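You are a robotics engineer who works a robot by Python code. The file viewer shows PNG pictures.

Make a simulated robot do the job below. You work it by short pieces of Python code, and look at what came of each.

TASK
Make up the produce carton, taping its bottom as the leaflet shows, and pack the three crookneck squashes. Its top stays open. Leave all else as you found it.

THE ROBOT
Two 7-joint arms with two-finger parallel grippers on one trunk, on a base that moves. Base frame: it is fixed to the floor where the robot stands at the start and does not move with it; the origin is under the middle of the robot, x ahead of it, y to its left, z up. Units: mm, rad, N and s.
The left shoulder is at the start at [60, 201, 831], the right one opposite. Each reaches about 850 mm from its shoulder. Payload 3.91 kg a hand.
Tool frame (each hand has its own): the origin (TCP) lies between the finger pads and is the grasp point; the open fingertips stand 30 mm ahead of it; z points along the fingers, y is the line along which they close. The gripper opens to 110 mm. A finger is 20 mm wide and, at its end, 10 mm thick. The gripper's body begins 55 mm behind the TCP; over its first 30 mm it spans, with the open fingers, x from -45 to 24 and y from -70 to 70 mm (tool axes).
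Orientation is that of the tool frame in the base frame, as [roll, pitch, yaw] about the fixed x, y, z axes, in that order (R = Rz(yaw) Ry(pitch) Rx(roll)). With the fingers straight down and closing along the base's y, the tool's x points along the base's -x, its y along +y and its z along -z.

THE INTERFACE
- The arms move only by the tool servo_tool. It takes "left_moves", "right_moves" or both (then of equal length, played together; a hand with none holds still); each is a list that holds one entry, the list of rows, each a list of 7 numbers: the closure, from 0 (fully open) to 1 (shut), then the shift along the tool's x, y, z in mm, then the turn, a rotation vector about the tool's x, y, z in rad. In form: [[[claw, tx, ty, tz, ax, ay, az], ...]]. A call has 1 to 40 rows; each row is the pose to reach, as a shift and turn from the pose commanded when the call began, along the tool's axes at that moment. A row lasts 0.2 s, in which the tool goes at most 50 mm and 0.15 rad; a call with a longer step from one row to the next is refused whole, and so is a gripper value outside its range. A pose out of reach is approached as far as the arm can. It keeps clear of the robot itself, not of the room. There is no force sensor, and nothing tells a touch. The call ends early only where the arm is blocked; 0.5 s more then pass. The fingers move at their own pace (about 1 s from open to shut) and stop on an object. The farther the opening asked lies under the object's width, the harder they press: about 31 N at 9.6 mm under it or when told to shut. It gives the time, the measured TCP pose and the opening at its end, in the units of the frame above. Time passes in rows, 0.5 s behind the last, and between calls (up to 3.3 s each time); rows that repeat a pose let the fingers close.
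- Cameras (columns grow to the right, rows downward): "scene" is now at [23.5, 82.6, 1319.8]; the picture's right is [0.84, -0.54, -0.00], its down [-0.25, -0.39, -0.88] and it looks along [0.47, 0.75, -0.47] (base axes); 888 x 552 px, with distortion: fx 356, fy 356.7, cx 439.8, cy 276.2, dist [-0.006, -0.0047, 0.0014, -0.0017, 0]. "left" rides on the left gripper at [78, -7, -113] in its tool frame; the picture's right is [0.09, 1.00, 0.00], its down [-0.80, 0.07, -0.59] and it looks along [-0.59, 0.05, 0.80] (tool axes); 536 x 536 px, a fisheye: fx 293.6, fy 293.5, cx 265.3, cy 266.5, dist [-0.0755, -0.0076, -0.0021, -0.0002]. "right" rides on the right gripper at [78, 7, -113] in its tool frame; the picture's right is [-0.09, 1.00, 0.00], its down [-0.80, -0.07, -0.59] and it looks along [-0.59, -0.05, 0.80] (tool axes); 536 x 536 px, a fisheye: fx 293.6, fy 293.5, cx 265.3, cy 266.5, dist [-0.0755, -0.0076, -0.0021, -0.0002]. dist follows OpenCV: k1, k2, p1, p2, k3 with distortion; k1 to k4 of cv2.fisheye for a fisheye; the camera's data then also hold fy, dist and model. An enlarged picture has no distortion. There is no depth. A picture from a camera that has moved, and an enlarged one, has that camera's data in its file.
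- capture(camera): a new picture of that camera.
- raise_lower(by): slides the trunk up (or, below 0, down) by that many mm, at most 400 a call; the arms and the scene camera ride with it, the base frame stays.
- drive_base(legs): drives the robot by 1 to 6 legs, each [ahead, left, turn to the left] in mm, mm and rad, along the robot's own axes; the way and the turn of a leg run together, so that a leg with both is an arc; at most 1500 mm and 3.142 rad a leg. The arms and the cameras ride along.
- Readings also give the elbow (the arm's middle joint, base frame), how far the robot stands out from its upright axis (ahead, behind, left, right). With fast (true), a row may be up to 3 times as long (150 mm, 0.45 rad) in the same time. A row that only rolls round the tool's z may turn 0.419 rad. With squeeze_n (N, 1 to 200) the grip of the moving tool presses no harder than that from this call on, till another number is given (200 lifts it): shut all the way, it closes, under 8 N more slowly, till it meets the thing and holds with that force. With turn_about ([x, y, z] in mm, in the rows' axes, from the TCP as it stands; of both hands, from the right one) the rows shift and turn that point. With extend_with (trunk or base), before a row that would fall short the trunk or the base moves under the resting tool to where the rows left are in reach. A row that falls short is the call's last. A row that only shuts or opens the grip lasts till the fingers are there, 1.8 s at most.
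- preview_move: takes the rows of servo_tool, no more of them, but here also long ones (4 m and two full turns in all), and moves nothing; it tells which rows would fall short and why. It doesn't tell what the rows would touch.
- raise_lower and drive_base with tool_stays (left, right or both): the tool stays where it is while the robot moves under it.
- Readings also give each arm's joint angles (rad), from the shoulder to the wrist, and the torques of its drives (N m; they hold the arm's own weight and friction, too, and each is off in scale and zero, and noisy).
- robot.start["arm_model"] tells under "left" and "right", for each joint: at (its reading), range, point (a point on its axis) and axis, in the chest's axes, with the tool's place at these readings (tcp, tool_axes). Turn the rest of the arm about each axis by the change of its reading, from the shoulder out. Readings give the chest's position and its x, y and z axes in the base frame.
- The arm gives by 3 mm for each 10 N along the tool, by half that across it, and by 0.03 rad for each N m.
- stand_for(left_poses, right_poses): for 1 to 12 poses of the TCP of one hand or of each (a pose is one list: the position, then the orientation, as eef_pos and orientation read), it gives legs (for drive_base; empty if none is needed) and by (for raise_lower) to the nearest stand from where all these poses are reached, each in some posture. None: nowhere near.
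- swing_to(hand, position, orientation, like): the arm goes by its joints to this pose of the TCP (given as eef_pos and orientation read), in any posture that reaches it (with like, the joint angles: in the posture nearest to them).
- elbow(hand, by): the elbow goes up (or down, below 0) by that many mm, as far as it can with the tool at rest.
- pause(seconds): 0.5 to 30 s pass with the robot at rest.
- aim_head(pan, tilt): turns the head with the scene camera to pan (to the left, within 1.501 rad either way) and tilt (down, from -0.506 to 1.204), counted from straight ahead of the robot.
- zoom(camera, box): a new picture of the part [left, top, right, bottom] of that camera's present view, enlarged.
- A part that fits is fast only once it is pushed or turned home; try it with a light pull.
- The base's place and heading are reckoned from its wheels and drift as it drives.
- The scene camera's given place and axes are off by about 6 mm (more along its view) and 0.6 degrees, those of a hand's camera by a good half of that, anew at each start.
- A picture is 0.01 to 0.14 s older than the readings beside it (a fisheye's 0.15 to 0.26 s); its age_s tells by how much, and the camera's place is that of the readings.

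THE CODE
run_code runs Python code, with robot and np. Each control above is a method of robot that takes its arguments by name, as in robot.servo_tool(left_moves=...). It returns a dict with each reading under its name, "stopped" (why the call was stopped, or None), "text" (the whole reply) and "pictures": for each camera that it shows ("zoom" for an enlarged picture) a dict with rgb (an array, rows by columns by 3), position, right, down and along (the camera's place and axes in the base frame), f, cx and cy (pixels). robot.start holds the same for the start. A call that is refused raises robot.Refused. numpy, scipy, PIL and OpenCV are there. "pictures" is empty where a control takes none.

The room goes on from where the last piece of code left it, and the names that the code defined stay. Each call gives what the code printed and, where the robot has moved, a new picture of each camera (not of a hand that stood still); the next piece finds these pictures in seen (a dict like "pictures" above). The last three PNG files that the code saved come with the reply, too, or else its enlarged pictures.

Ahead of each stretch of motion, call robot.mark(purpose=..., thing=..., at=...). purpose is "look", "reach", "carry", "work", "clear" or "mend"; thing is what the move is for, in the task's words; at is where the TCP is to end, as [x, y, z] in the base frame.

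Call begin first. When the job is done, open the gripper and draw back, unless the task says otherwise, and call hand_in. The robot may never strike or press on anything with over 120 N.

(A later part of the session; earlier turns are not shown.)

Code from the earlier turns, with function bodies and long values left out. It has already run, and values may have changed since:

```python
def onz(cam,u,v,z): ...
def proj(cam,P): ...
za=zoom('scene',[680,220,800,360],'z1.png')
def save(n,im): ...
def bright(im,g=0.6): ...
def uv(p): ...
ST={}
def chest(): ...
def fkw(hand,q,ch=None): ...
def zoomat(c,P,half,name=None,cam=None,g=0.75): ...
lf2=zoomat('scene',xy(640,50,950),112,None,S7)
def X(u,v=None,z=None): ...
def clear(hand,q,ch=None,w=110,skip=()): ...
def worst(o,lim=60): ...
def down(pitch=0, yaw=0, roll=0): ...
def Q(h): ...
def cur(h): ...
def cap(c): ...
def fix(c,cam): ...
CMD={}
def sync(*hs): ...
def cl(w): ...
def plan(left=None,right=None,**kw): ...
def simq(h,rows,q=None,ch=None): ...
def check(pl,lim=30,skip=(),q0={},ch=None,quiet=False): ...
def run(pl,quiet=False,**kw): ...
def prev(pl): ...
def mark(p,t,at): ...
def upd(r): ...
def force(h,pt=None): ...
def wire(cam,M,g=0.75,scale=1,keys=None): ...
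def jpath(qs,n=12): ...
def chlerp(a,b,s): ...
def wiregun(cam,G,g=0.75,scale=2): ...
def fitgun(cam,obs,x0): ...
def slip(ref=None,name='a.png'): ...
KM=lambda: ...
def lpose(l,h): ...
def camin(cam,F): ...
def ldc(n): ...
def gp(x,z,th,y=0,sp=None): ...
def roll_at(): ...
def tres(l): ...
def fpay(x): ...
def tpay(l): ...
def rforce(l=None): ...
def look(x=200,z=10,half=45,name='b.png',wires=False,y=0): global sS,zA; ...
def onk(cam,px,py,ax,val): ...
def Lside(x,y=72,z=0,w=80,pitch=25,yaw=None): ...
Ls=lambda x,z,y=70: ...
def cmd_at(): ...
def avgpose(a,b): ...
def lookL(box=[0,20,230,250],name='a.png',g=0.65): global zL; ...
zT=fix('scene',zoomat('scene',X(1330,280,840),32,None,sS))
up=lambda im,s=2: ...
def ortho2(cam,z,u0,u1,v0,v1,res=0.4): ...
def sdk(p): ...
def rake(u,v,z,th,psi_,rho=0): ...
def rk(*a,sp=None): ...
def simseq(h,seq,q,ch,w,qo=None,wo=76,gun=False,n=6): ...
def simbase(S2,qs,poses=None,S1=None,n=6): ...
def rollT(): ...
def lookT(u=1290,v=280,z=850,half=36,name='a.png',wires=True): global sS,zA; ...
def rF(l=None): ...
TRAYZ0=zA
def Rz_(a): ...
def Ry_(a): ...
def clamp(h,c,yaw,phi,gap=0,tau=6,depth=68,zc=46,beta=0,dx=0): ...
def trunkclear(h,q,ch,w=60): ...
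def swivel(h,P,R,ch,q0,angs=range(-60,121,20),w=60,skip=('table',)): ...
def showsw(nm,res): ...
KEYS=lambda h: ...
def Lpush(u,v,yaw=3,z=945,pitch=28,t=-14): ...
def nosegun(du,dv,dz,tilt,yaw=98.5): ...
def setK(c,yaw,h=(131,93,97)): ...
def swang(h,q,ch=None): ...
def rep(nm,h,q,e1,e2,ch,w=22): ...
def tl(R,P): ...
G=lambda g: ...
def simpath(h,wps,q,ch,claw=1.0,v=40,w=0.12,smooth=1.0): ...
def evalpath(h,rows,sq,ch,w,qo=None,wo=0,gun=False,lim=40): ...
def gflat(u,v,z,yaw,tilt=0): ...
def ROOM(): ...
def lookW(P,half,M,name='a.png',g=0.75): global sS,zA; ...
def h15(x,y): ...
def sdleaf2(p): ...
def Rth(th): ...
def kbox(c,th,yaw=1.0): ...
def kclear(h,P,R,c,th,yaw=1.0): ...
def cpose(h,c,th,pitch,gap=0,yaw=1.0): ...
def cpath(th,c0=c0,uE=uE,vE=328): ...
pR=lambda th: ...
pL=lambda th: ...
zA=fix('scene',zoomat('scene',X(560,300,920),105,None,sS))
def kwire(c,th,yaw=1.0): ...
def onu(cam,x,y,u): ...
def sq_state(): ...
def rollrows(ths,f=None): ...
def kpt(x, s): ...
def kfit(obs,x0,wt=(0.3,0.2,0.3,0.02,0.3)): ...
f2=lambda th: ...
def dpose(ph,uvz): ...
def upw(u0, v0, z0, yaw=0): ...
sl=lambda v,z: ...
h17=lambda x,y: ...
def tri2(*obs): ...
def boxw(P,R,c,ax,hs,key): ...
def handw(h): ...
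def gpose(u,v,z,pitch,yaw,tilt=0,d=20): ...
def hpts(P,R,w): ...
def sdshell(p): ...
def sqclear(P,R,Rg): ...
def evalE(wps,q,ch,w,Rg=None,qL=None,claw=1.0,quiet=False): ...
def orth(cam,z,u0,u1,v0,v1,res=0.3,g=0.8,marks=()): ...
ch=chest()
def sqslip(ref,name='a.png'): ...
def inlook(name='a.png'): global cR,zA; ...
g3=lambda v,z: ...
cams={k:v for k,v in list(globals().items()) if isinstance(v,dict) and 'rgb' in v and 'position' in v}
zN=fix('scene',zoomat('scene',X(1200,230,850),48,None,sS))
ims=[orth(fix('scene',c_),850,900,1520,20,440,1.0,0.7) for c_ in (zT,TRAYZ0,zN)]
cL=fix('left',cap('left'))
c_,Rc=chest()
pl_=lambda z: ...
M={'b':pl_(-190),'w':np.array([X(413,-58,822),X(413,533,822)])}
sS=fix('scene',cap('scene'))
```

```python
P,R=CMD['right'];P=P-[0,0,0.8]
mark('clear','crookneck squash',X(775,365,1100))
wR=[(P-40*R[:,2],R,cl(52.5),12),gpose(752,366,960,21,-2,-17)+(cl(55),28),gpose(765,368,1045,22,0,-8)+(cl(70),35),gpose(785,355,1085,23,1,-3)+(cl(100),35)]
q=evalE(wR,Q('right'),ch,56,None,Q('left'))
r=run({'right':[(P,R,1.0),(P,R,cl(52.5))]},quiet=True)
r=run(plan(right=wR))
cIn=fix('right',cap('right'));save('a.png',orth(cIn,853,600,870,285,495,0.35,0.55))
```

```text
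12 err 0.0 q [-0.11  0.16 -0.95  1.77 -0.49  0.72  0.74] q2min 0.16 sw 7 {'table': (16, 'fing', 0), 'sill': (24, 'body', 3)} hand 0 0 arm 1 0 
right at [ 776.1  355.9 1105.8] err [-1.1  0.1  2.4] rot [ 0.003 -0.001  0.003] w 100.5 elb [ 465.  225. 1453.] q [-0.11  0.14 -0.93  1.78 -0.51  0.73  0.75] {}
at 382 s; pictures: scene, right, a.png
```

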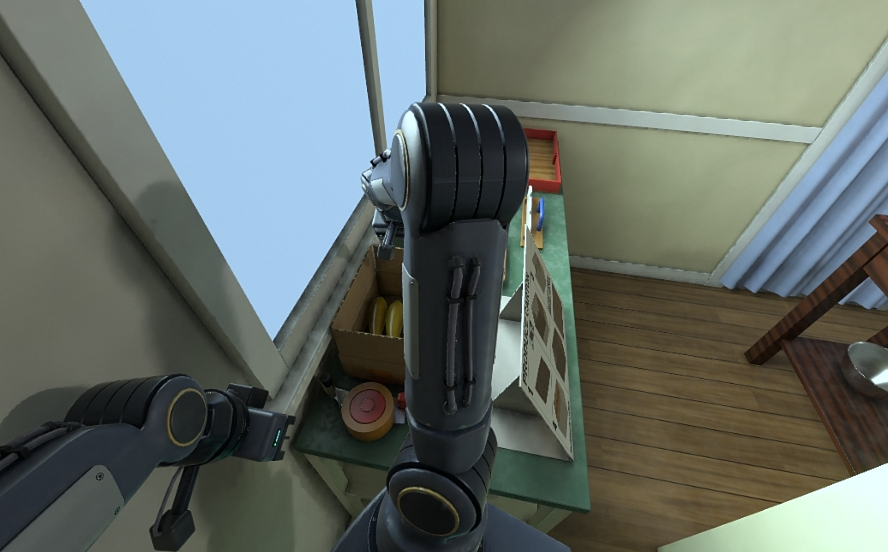

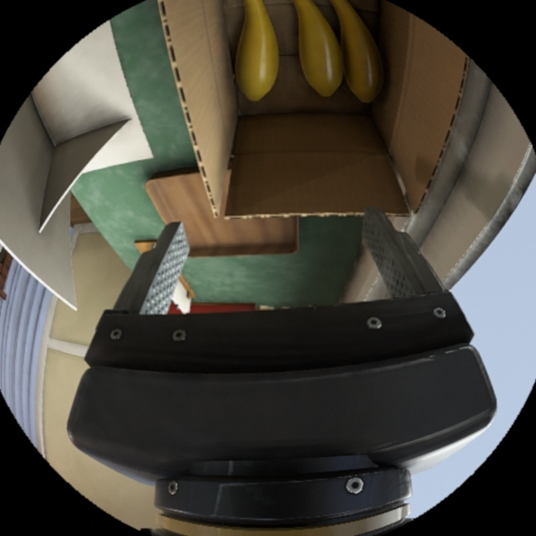

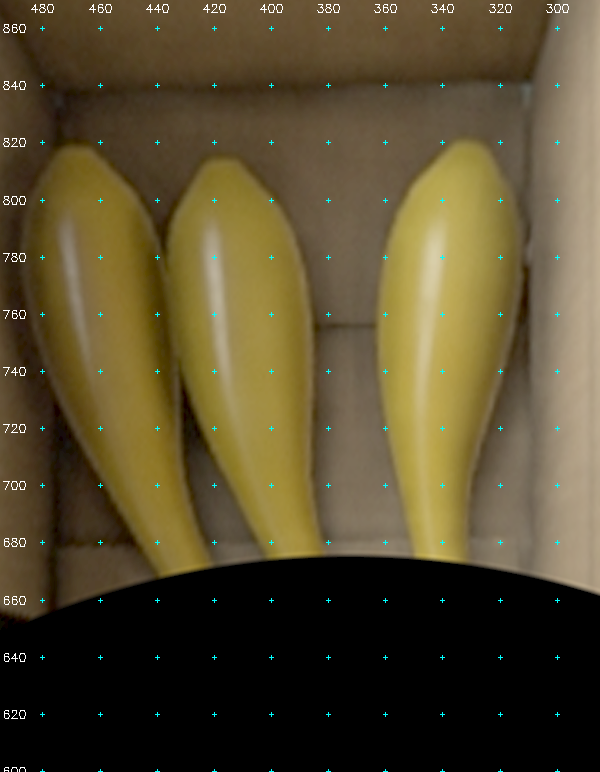

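```python
def ppose(u,v,z,p,yaw=2.3):  # u: leading fingertip corner; z: fingertip centre
    R=down(p,yaw);return X(u-10*np.cos(np.radians(p)),v,z)-30*R[:,2],R
c100=cl(100);ch=chest()
for dz in (-120,-140):
    q=evalE([ppose(870,300,1080,23),ppose(920,241,1065,20)],Q('right'),ch,100,None,Q('left'))
    ch2=(ch[0]+[0,0,dz],ch[1]);print('left',worst(clear('left',Q('left'),ch2,0),60),'right',worst(clear('right',q,ch2,100),60))
    q=evalE([ppose(922,240,860,20),ppose(930,240,837,22)],q,ch2,100,None,Q('left'))
    for u_,v_,p_ in [(1000,241,33),(1060,241,42),(1120,242,51),(1170,242,57),(1190,242,58),(1198,242,58),(1204,242,58)]:
        q=evalE([ppose(u_,v_,837,p_)],q,ch2,100,None,Q('left'));pts=fkw('right',q,ch2)[2];print('     ',u_,'el',uv(pts[3]).round(),'wr',uv(pts[5]).round(),'low',hpts(*ppose(u_,v_,837,p_),100)[:,2].min().round(1))
```

```text
7 err 0.0 q [ 0.66  0.36 -0.7   1.36  0.19  0.82 -0.1 ] q2min 0.15 sw -8 {} hand 55 3 arm 216 4 
left {'wall': (37, 'body'), 'sill': (50, 'fing')} right {'leaf': (49, 'body'), 'carton': (9, 'body')}
5 err 0.0 q [ 0.81  0.54 -0.58  1.44  0.34  0.53 -0.22] q2min 0.37 sw -11 {'table': (12, 'fing', 4)} hand -1 2 arm 14 4 
4 err 0.0 q [ 0.92  0.63 -0.49  1.3   0.41  0.37 -0.28] q2min 0.54 sw -10 {'table': (11, 'fing', 2)} hand 7 0 arm 9 2 
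      1000 el [ 614.  257. 1219.] wr [ 864.  236. 1034.] low 831.6
4 err 0.0 q [ 1.01  0.74 -0.4   1.13  0.46  0.26 -0.33] q2min 0.64 sw -9 {'table': (10, 'fing', 1)} hand 31 0 arm 9 0 
      1060 el [ 637.  250. 1186.] wr [ 895.  235. 1012.] low 830.3
4 err 0.0 q [ 1.09  0.89 -0.33  0.89  0.49  0.17 -0.36] q2min 0.75 sw -8 {'table': (9, 'fing', 1)} hand 38 0 arm 16 3 
      1120 el [ 660.  243. 1139.] wr [931. 235. 985.] low 829.2
4 err 0.0 q [ 1.14  1.07 -0.37  0.57  0.5   0.21 -0.3 ] q2min 0.9 sw -12 {'table': (0, 'cam', 2)} hand 60 0 arm 13 2 
      1170 el [ 677.  242. 1079.] wr [968. 234. 965.] low 828.6
3 err 0.0 q [ 1.17  1.19 -0.46  0.31  0.48  0.32 -0.16] q2min 1.09 sw -19 {'table': (-3, 'cam', 2)} hand 93 0 arm -6 2 
      1190 el [ 683.  238. 1036.] wr [986. 234. 962.] low 828.5
3 err 0.3 q [ 1.23  1.3  -0.53  0.05  0.44  0.44 -0.03] q2min 1.21 sw -24 {'table': (-3, 'cam', 0)} hand 108 0 arm -6 0 
      1198 el [683. 225. 997.] wr [993. 234. 961.] low 828.5
3 err 5.3 q [ 1.23  1.3  -0.53  0.05  0.44  0.43 -0.03] q2min 1.3 sw -24 {'table': (-4, 'cam', 1)} hand 115 0 arm 3 0 
      1204 el [683. 225. 996.] wr [993. 234. 960.] low 828.5
7 err 0.0 q [ 0.66  0.36 -0.7   1.36  0.19  0.82 -0.1 ] q2min 0.15 sw -8 {} hand 55 3 arm 216 4 
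left {'wall': (37, 'body'), 'sill': (49, 'fing')} right {'leaf': (56, 'body'), 'carton': (4, 'body'), 'tray': (55, 'fing')}
5 err 0.0 q [ 0.79  0.5  -0.61  1.43  0.32  0.57 -0.2 ] q2min 0.37 sw -10 {'table': (12, 'fing', 4)} hand -1 1 arm 14 4 
4 err 0.0 q [ 0.89  0.6  -0.52  1.29  0.4   0.41 -0.27] q2min 0.51 sw -11 {'table': (11, 'fing', 2)} hand 7 0 arm 9 2 
      1000 el [ 606.  258. 1209.] wr [ 864.  236. 1034.] low 831.6
4 err 0.0 q [ 0.99  0.71 -0.43  1.13  0.45  0.29 -0.31] q2min 0.61 sw -10 {'table': (10, 'fing', 1)} hand 31 0 arm 9 0 
      1060 el [ 631.  252. 1176.] wr [ 895.  235. 1012.] low 830.3
4 err 0.0 q [ 1.07  0.85 -0.36  0.9   0.48  0.21 -0.34] q2min 0.72 sw -9 {'table': (9, 'fing', 1)} hand 38 0 arm 15 1 
      1120 el [ 655.  245. 1130.] wr [931. 235. 985.] low 829.2
4 err 0.0 q [ 1.13  1.03 -0.39  0.58  0.5   0.24 -0.29] q2min 0.86 sw -13 {'table': (0, 'cam', 2)} hand 60 0 arm 7 3 
      1170 el [ 675.  243. 1072.] wr [968. 234. 965.] low 828.6
3 err 0.0 q [ 1.16  1.15 -0.47  0.34  0.48  0.34 -0.17] q2min 1.05 sw -19 {'table': (-3, 'cam', 2)} hand 93 0 arm -8 2 
      1190 el [ 681.  239. 1031.] wr [986. 234. 962.] low 828.5
3 err 0.0 q [ 1.2   1.24 -0.52  0.13  0.45  0.44 -0.06] q2min 1.16 sw -23 {'table': (-3, 'cam', 0)} hand 108 0 arm -8 0 
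      1198 el [684. 230. 998.] wr [994. 234. 962.] low 828.5
3 err 4.0 q [ 1.22  1.27 -0.54  0.05  0.44  0.46 -0.03] q2min 1.27 sw -24 {'table': (-4, 'cam', 1)} hand 115 0 arm 3 0 
      1204 el [684. 225. 987.] wr [995. 234. 960.] low 828.5
at 382 s; pictures: none, as the robot has not moved
```

```python
wR=[ppose(865,300,1078,18)+(c100,),ppose(918,233,1066,11)+(c100,)]
q=evalE(wR,Q('right'),ch,100,None,Q('left'));ch2=(ch[0]+[0,0,-130],ch[1])
for dz in(-40,-80,-130): P,R=fkw('right',q,(ch[0]+[0,0,dz],ch[1]))[:2];print(int(sdshell(hpts(P,R,100)).min()),end=' ')
pl=plan(right=wR);prev(pl)
mark('reach','tray',ppose(930,233,838,12)[0]);r=run(pl)
cR=fix('right',cap('right'));zR5=fix('right',zoomat('right',X(960,258,850),110,None,cR))
r=upd(robot.raise_lower(by=-130));print(r['stopped'],chest()[0][2]);sync()
for h in('left','right'): print(h,uv(cur(h)[0]).round(),Q(h).round(2),uv(ST[h+'_elbow']).round(),worst(clear(h,Q(h),None,100 if h=='right' else 0),40))
cR=fix('right',cap('right'));zR6=fix('right',zoomat('right',X(960,258,850),170,None,cR));print(uv(zR5['position']).round(),uv(zR6['position']).round())
save('a.png',np.vstack([orth(zR5,850,900,1010,115,405,0.3),orth(zR6,850,900,1010,115,405,0.3)]))
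```

```text
7 err 0.0 q [ 0.74  0.45 -0.7   1.18  0.24  1.08 -0.14] q2min 0.15 sw -12 {} hand 54 3 arm 219 0 
49 42 21 every row is in reach
right at [ 900.3  232.6 1097. ] err [-2.1 -0.2  1.6] rot [ 0.003 -0.002 -0.002] w 100.5 elb [ 562.  256. 1392.] q [ 0.73  0.44 -0.72  1.19  0.26  1.07 -0.14] {}
None 1010.0
left [348. 441. 997.] [-1.11  0.5  -0.14  1.87 -0.04  0.74 -0.29] [  12.  379. 1338.] {'wall': (37, 'body')}
right [902. 234. 966.] [ 0.73  0.44 -0.73  1.19  0.26  1.07 -0.14] [ 563.  259. 1262.] {'carton': (18, 'body')}
[ 803.  234. 1192.] [ 803.  232. 1062.]
at 386 s; pictures: scene, right, left, a.png
```

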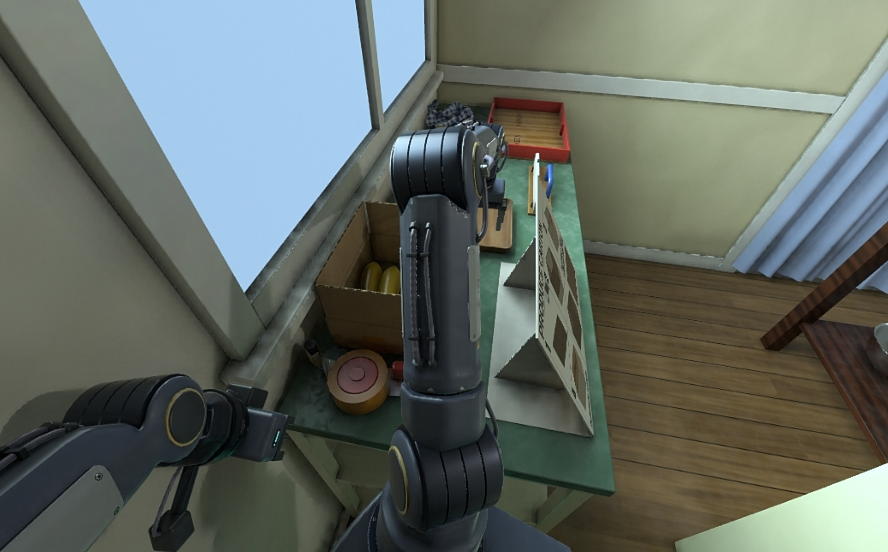

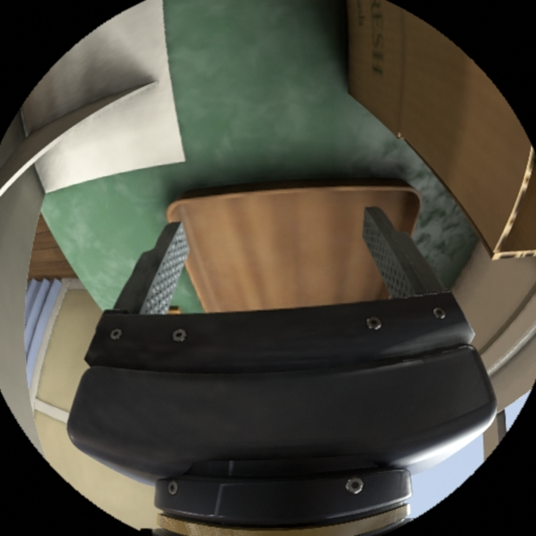

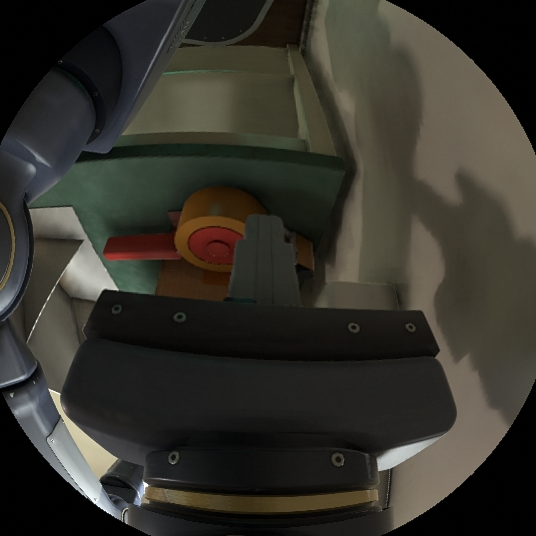

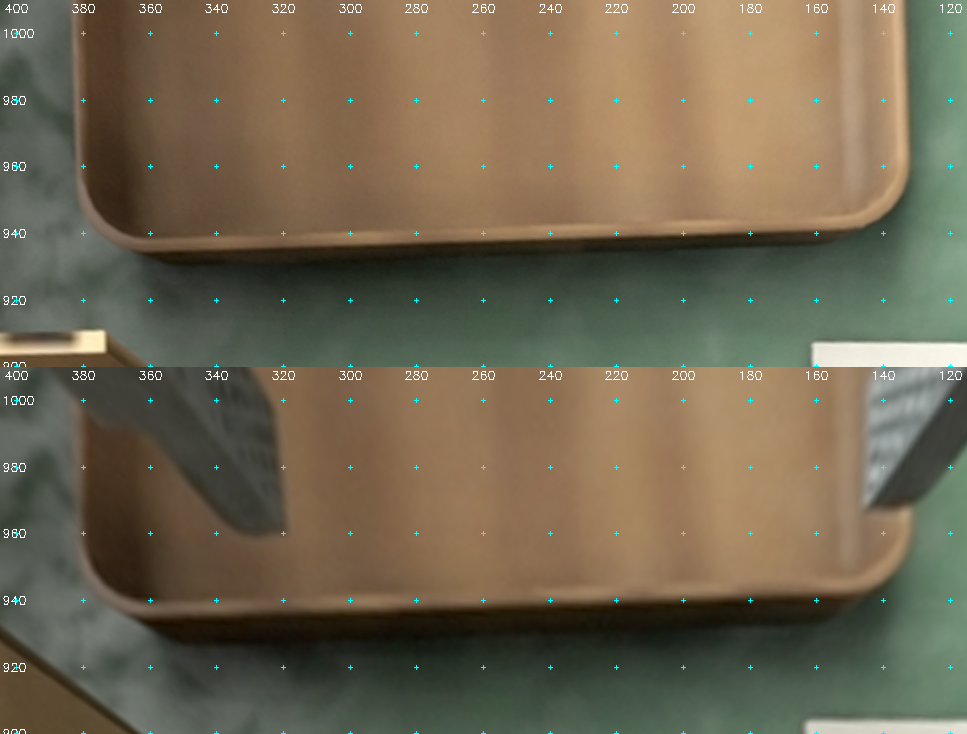

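```python
ch=chest()
w1=[ppose(922,233,865,11)+(c100,28),ppose(930,233,838,12)+(c100,15)]
def w2(uEnd): return [ppose(945,233,838,15)+(c100,12),ppose(1000,234,838,27)+(c100,22),ppose(1060,234,838,39)+(c100,22),ppose(1120,235,838,50)+(c100,22),ppose(1170,235,838,56.5)+(c100,16),ppose(uEnd,235,838,57.5)+(c100,8)]
q=evalE(w1,Q('right'),ch,100,None,Q('left'));q=evalE(w2(1195),q,ch,100,None,Q('left'))
for uE_ in (1192,1196,1199,1203):
    pl=plan(right=w1+w2(uE_));print(uE_,len(pl['right']),end=' ');prev(pl)
pl=plan(right=w1+w2(1196));s=simq('right',pl['right'])
print([(int(uv(a[0])[0]),swang('right',x[0]),int(uv(fkw('right',x[0])[2][3])[1]),int(uv(fkw('right',x[0])[2][3])[2])) for a,x in zip(pl['right'],s)][5:])
```

```text
7 err 0.0 q [ 0.82  0.6  -0.65  1.25  0.36  0.85 -0.21] q2min 0.45 sw -15 {'table': (14, 'fing', 6)} hand 16 2 arm 29 6 
17 err 0.0 q [ 1.19  1.21 -0.54  0.23  0.55  0.39 -0.15] q2min 0.61 sw -24 {'table': (0, 'cam', 13)} hand 24 0 arm -4 14 
1192 21 every row is in reach
1196 22 every row is in reach
1199 22 every row is in reach
1203 23 right hand would fall short: row 23 (row 23: joint 4 at its end (1 is at the shoulder); short by 4.0 mm and 0.0 rad; no clear posture reaches the last pose from here; it does with the base 0.0 mm ahead and -100.0 to the left; with extend_with the robot looks for a place from which the rows are in reach)
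[(918, -15, 269, 1221), (932, -15, 268, 1217), (953, -15, 267, 1212), (974, -15, 266, 1205), (995, -15, 263, 1197), (1016, -14, 260, 1186), (1038, -13, 255, 1175), (1059, -12, 251, 1160), (1080, -11, 247, 1144), (1098, -11, 244, 1128), (1114, -12, 242, 1111), (1129, -13, 241, 1091), (1141, -15, 241, 1073), (1150, -18, 240, 1058), (1157, -21, 238, 1040), (1164, -23, 233, 1021), (1165, -24, 231, 1015)]
at 386 s; pictures: scene
```

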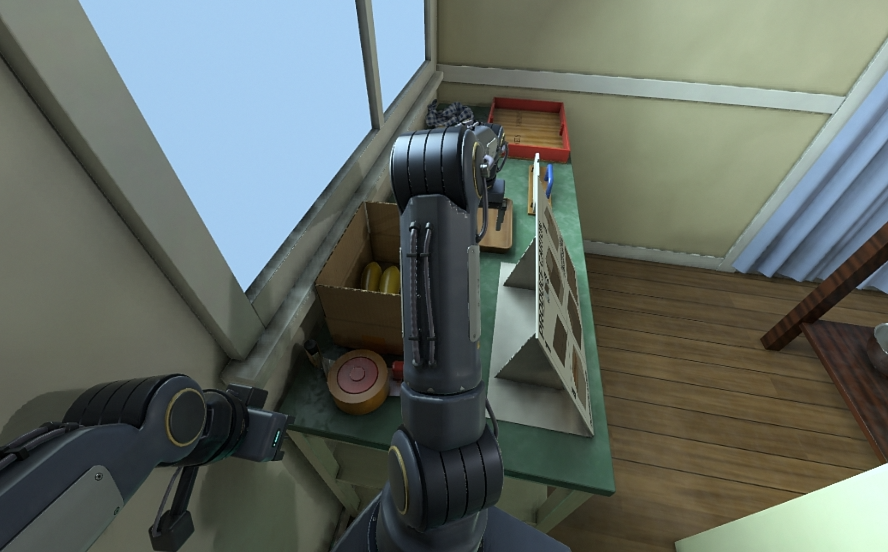

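```python
r=run(plan(right=w1),quiet=True)
mark('work','tray',ppose(1197,235,838,57.5)[0]);r=run(plan(right=w2(1197)[:4]));print(force('right'))
lookW(X(1000,240,880),80,upw(591,299,822));c=cap('right');save('b.png',up(bright(c['rgb'],0.7),1.4))
```

```text
right at [1089.6  233.5  856.1] err [-1.  -0.5 -1.2] rot [0.002 0.002 0.007] w 100.5 elb [ 658.  239. 1141.] q [ 1.09  0.86 -0.35  0.9   0.56  0.22 -0.42] {'table': (8, 'fing'), 'carton': (24, 'fa'), 'tray': (-33, 'cam')}
[ 3.2  0.9 -2.3]
at 391 s; pictures: scene, right, a.png, b.png
```

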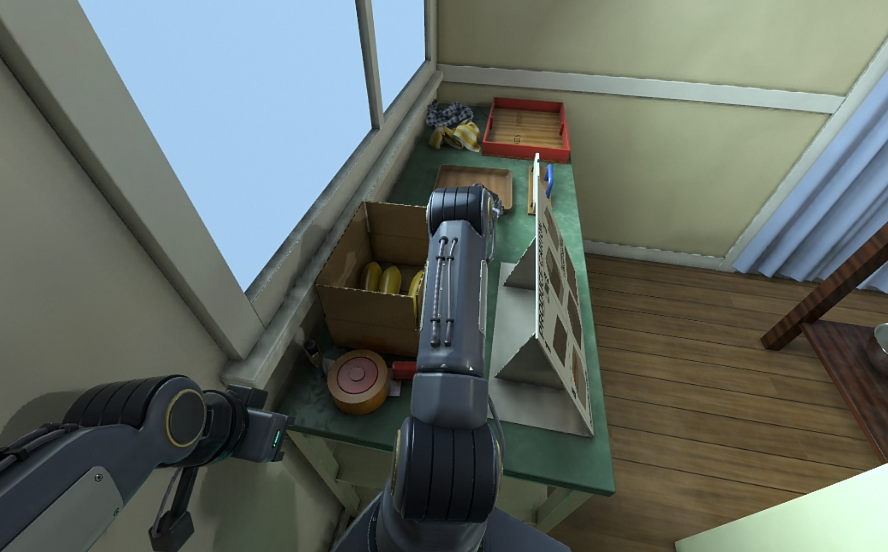

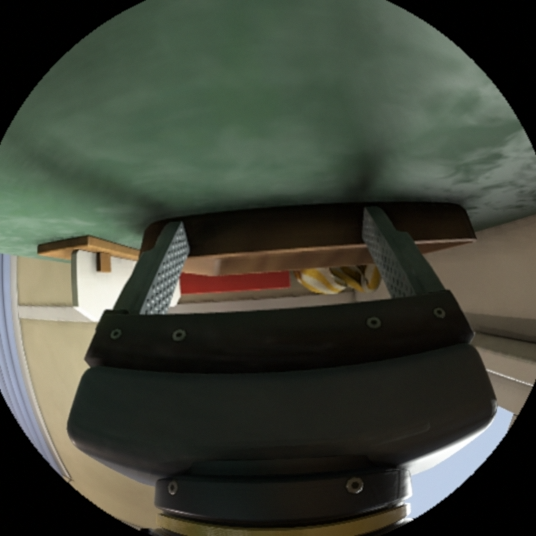

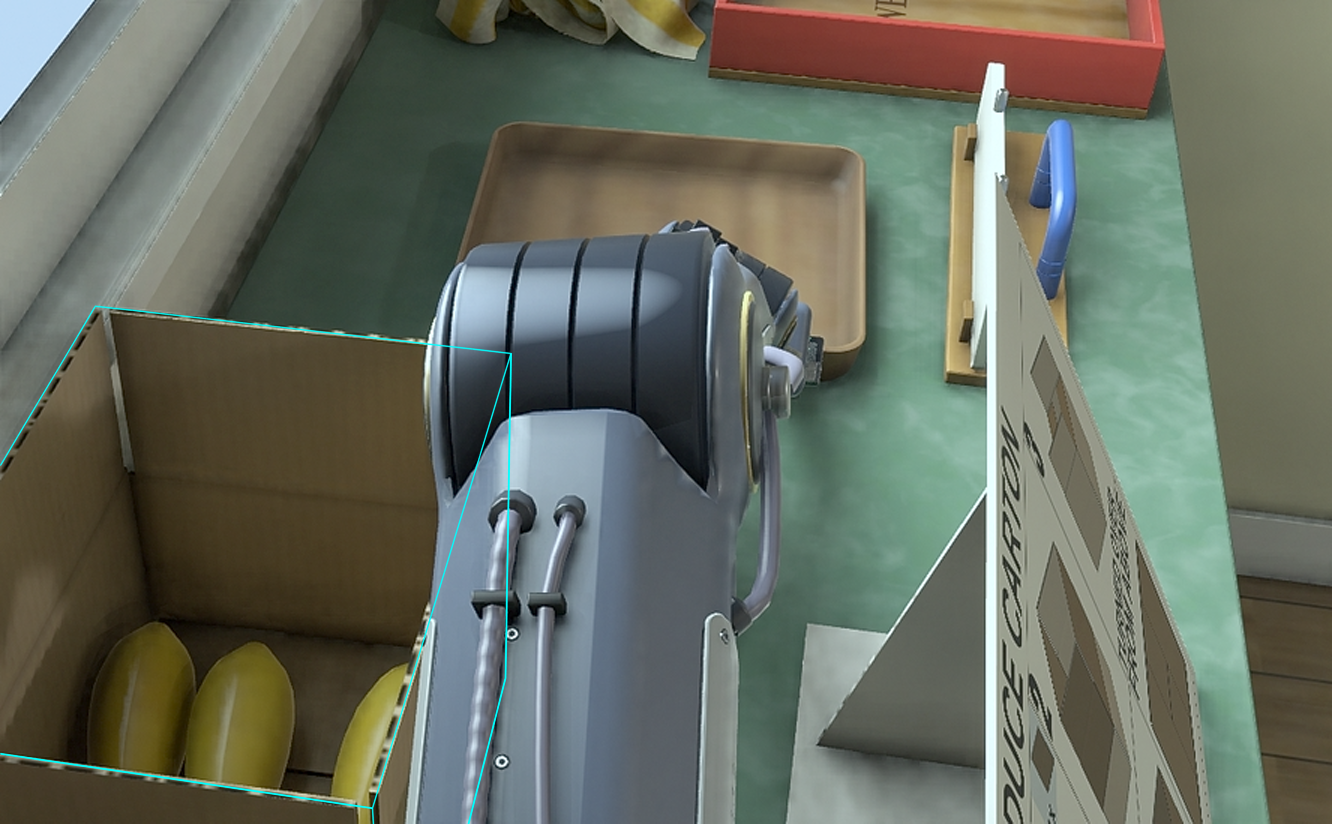

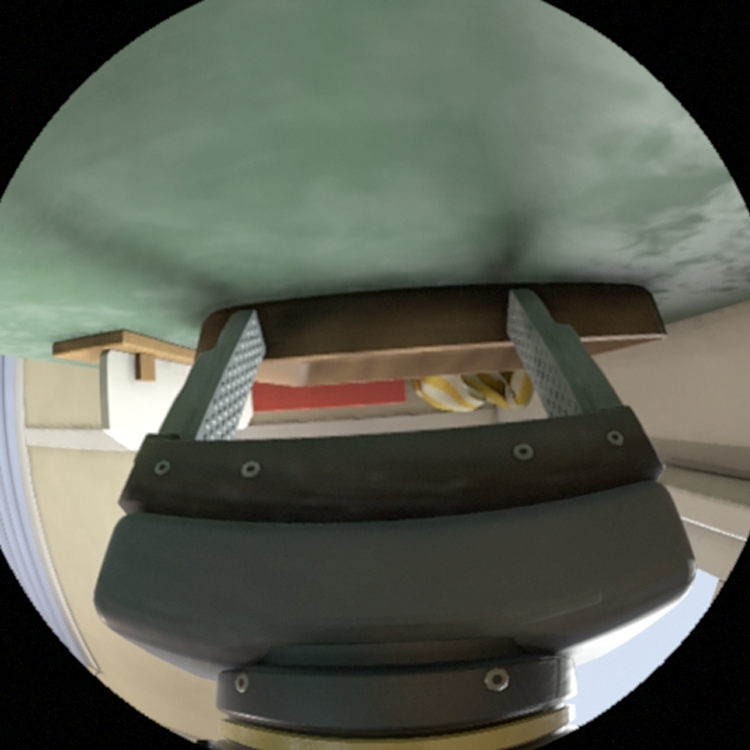

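```python
print('far rim before',[uv(onz(zA,*h15(*p),850)).round(1).tolist() for p in[(530,121),(830,145)]])
pl=plan(right=[ppose(1170,236,838.5,56)+(c100,16),ppose(1198,236,838.5,57.5)+(c100,8)]);prev(pl)
r=run(pl);print(force('right'),uv(cap('right')['position']).round())
sS=fix('scene',cap('scene'));zN=fix('scene',zoomat('scene',X(1330,230,850),48,None,sS))
ims=[orth(fix('scene',c_),850,1100,1540,20,440,0.7,0.7) for c_ in (TRAYZ0,zN)]
save('a.png',np.hstack(ims))
```

```text
far rim before [[1348.8, 372.3, 850.0], [1356.1, 170.0, 850.0]]
every row is in reach
right at [1166.6  234.8  854.1] err [-0.7 -0.2 -0.5] rot [-0.004  0.001 -0.   ] w 100.5 elb [ 680.  231. 1007.] q [ 1.21  1.25 -0.56  0.14  0.52  0.44 -0.1 ] {'table': (0, 'cam'), 'carton': (1, 'el'), 'tray': (-52, 'cam')}
[ 1.2  0.  -1.2] [1030.  236.  851.]
at 393 s; pictures: scene, right, a.png
```

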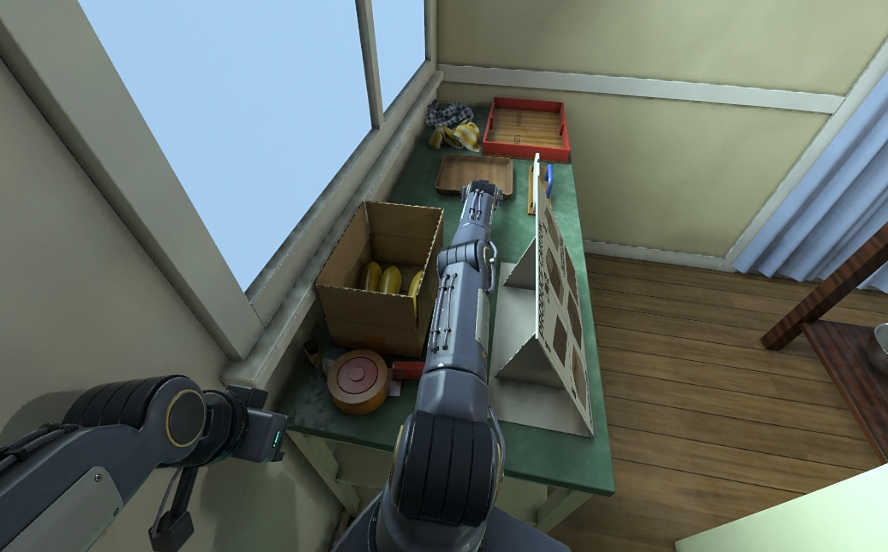

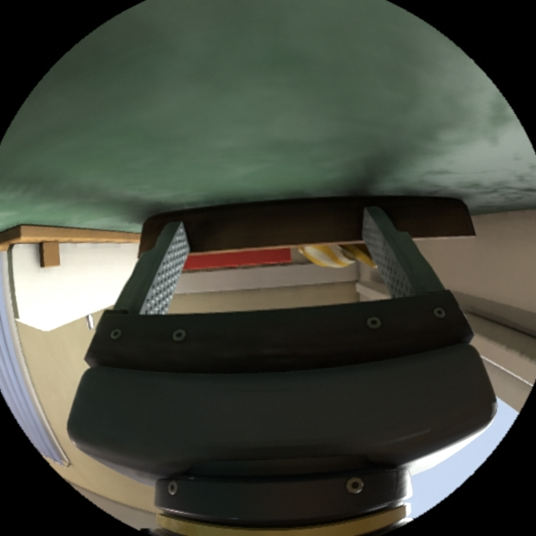

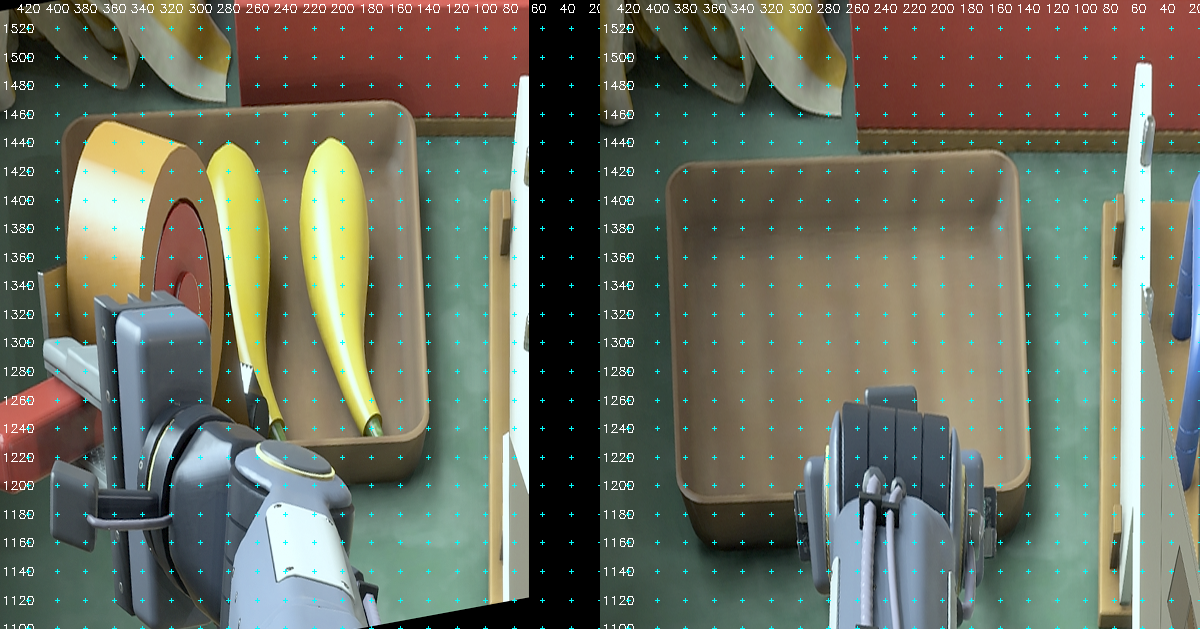

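```python
wR=[ppose(1172,235,842,55)+(c100,12),ppose(1115,234,865,48)+(c100,28),ppose(1020,232,940,35)+(0.0,),(X(915,226,1020),down(25,2),0.0)]
q=evalE(wR,Q('right'),chest(),105,None,Q('left'))
pl=plan(right=wR,left=[(X(338,430,1005),down(20,0),0.0)]);check(pl,lim=25,skip=('tray',));prev(pl)
mark('clear','tray',X(915,226,1150));r=run(pl)
if not r['stopped']:
    r=upd(robot.raise_lower(by=128));print(r['stopped'],chest()[0][2]);sync()
lookW(X(720,350,900),85,{})
```

```text
12 err 0.0 q [ 0.65  0.29 -0.72  1.29  0.15  0.85 -0.09] q2min 0.29 sw -6 {'table': (0, 'cam', 0)} hand 49 10 arm -3 1 
left 12 rows; ikerr 0.0 0.0 q [-1.13  0.44 -0.14  1.91 -0.04  0.75 -0.27] elb [  -3.  373. 1342.] {}
right 12 rows; ikerr 0.0 0.0 q [ 0.65  0.29 -0.72  1.29  0.15  0.85 -0.09] elb [ 529.  235. 1294.] {'table': (0, 'cam', 0), 'carton': (-3, 'el', 0)}
arm-arm (87, 'fing', 'sh', 10)
every row is in reach
left at [ 338.7  429.  1003.4] err [ 0.7 -1.  -1.6] rot [-0.001  0.002 -0.003] w 110.0 elb [  -4.  375. 1338.] q [-1.13  0.45 -0.13  1.9  -0.04  0.75 -0.26] {}
right at [ 914.1  222.9 1019.5] err [-0.9 -3.1 -0.5] rot [-0.002  0.003  0.004] w 108.6 elb [ 526.  240. 1295.] q [ 0.61  0.3  -0.8   1.29  0.21  0.86 -0.15] {'leaf': (29, 'body')}
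None 1136.9
at 398 s; pictures: scene, right, left, a.png
```

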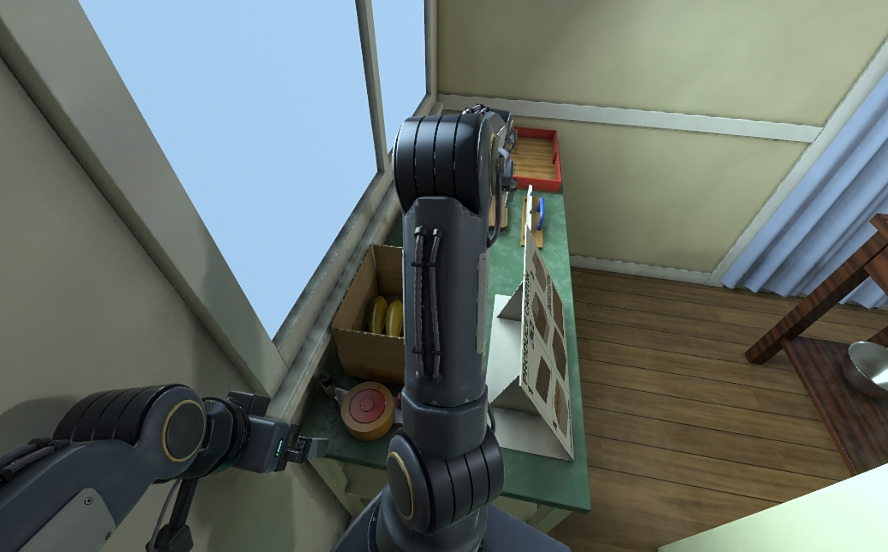

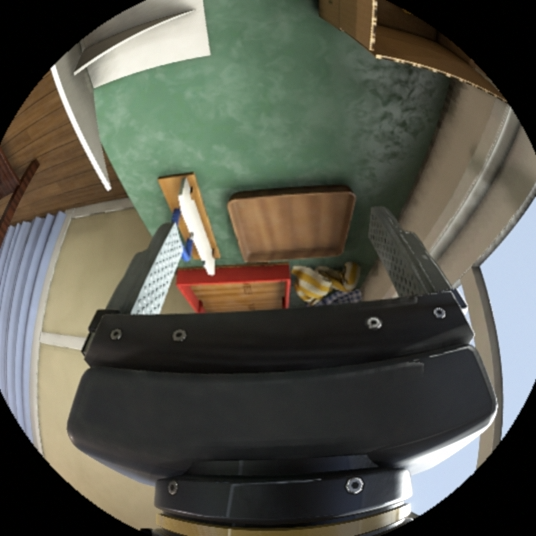

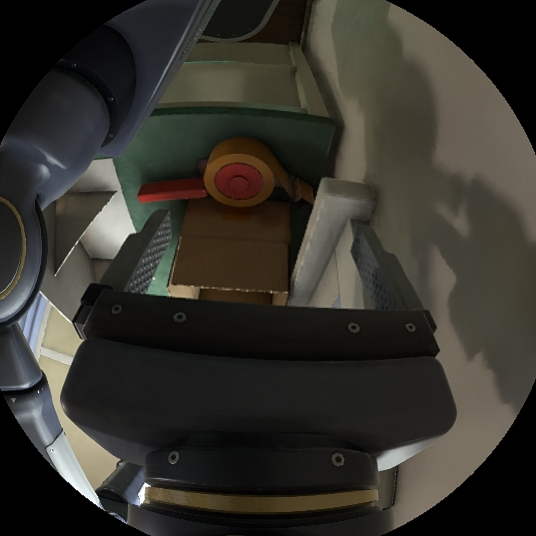

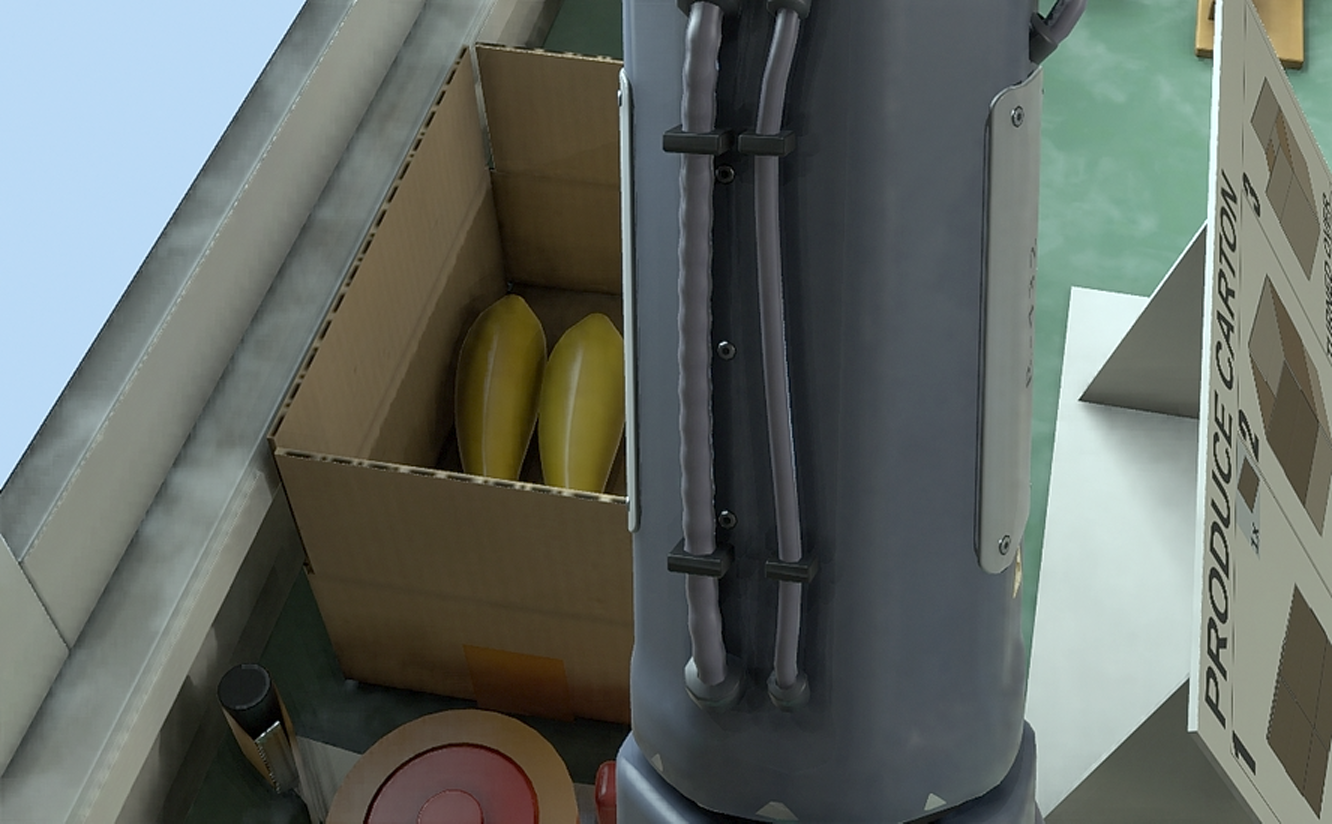

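```python
c0s=fix('scene',za);print(uv(za['position']).round())
allc={k:v for k,v in list(globals().items()) if isinstance(v,dict) and 'rgb' in v and 'position' in v}
for k in ('za','zb','zc','zd'):
    if k in allc: print(k,proj(allc[k],X(545,330,860)).round(),round(allc[k]['f']))
s0=fix('scene',robot.start['pictures']['scene'])
cL=fix('left',cap('left'));zL=fix('left',zoomat('left',X(540,340,860),120,None,cL))
cR=fix('right',cap('right'));zT2=fix('right',zoomat('right',X(1310,265,850),90,None,cR))
a=orth(s0,878,420,700,130,540,0.8,0.6);b=orth(zL,878,420,700,130,540,0.8,0.6)
c=orth(fix('scene',TRAYZ0),850,1180,1500,30,440,0.8,0.7);d=orth(zT2,850,1180,1500,30,440,0.8,0.7)
save('a.png',np.vstack([np.hstack([a,b]),np.hstack([c,d])]))
save('b.png',up(bright(lf2['rgb'],0.8),1.5))
```

```text
[  39.   76. 1320.]
za [[-351.  541.]] 1378
zb [[-154.   52.]] 1005
zc [[178. 293.]] 483
zd [[315. 361.]] 1081
at 398 s; pictures: a.png, b.png
```

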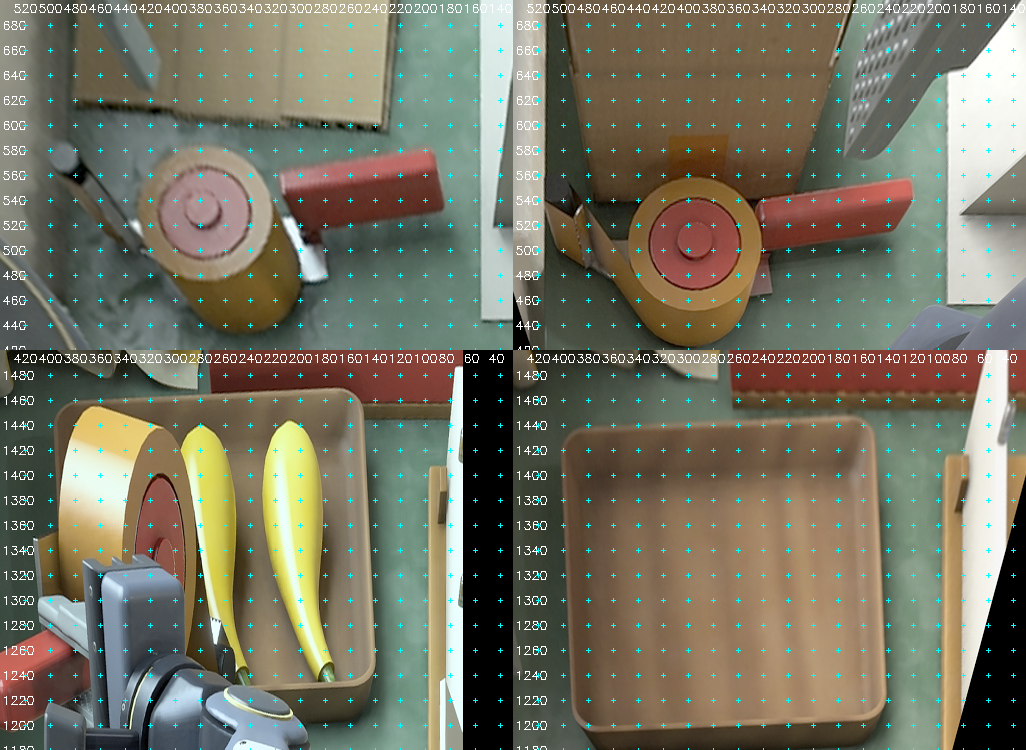

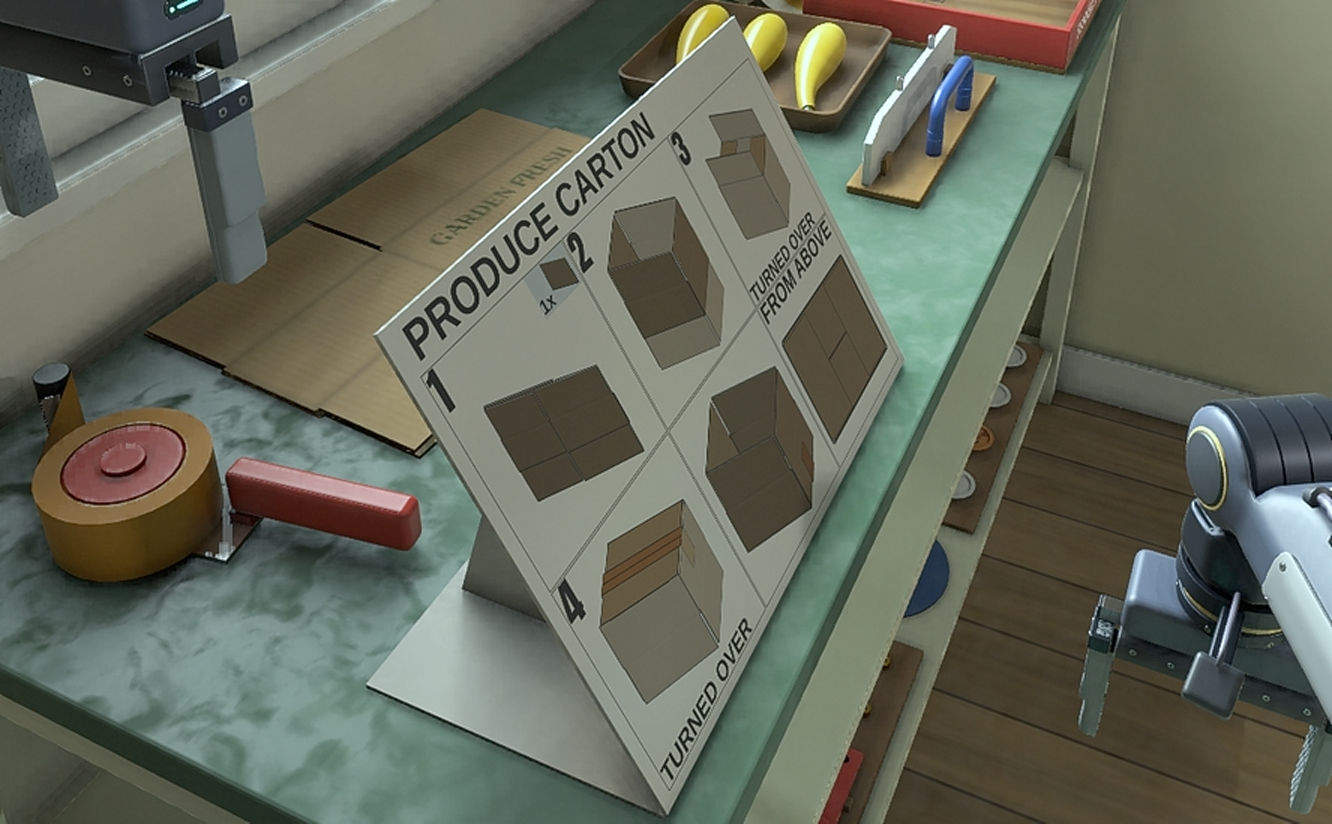

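Request:
hand_in()

```text
Handed in.
```

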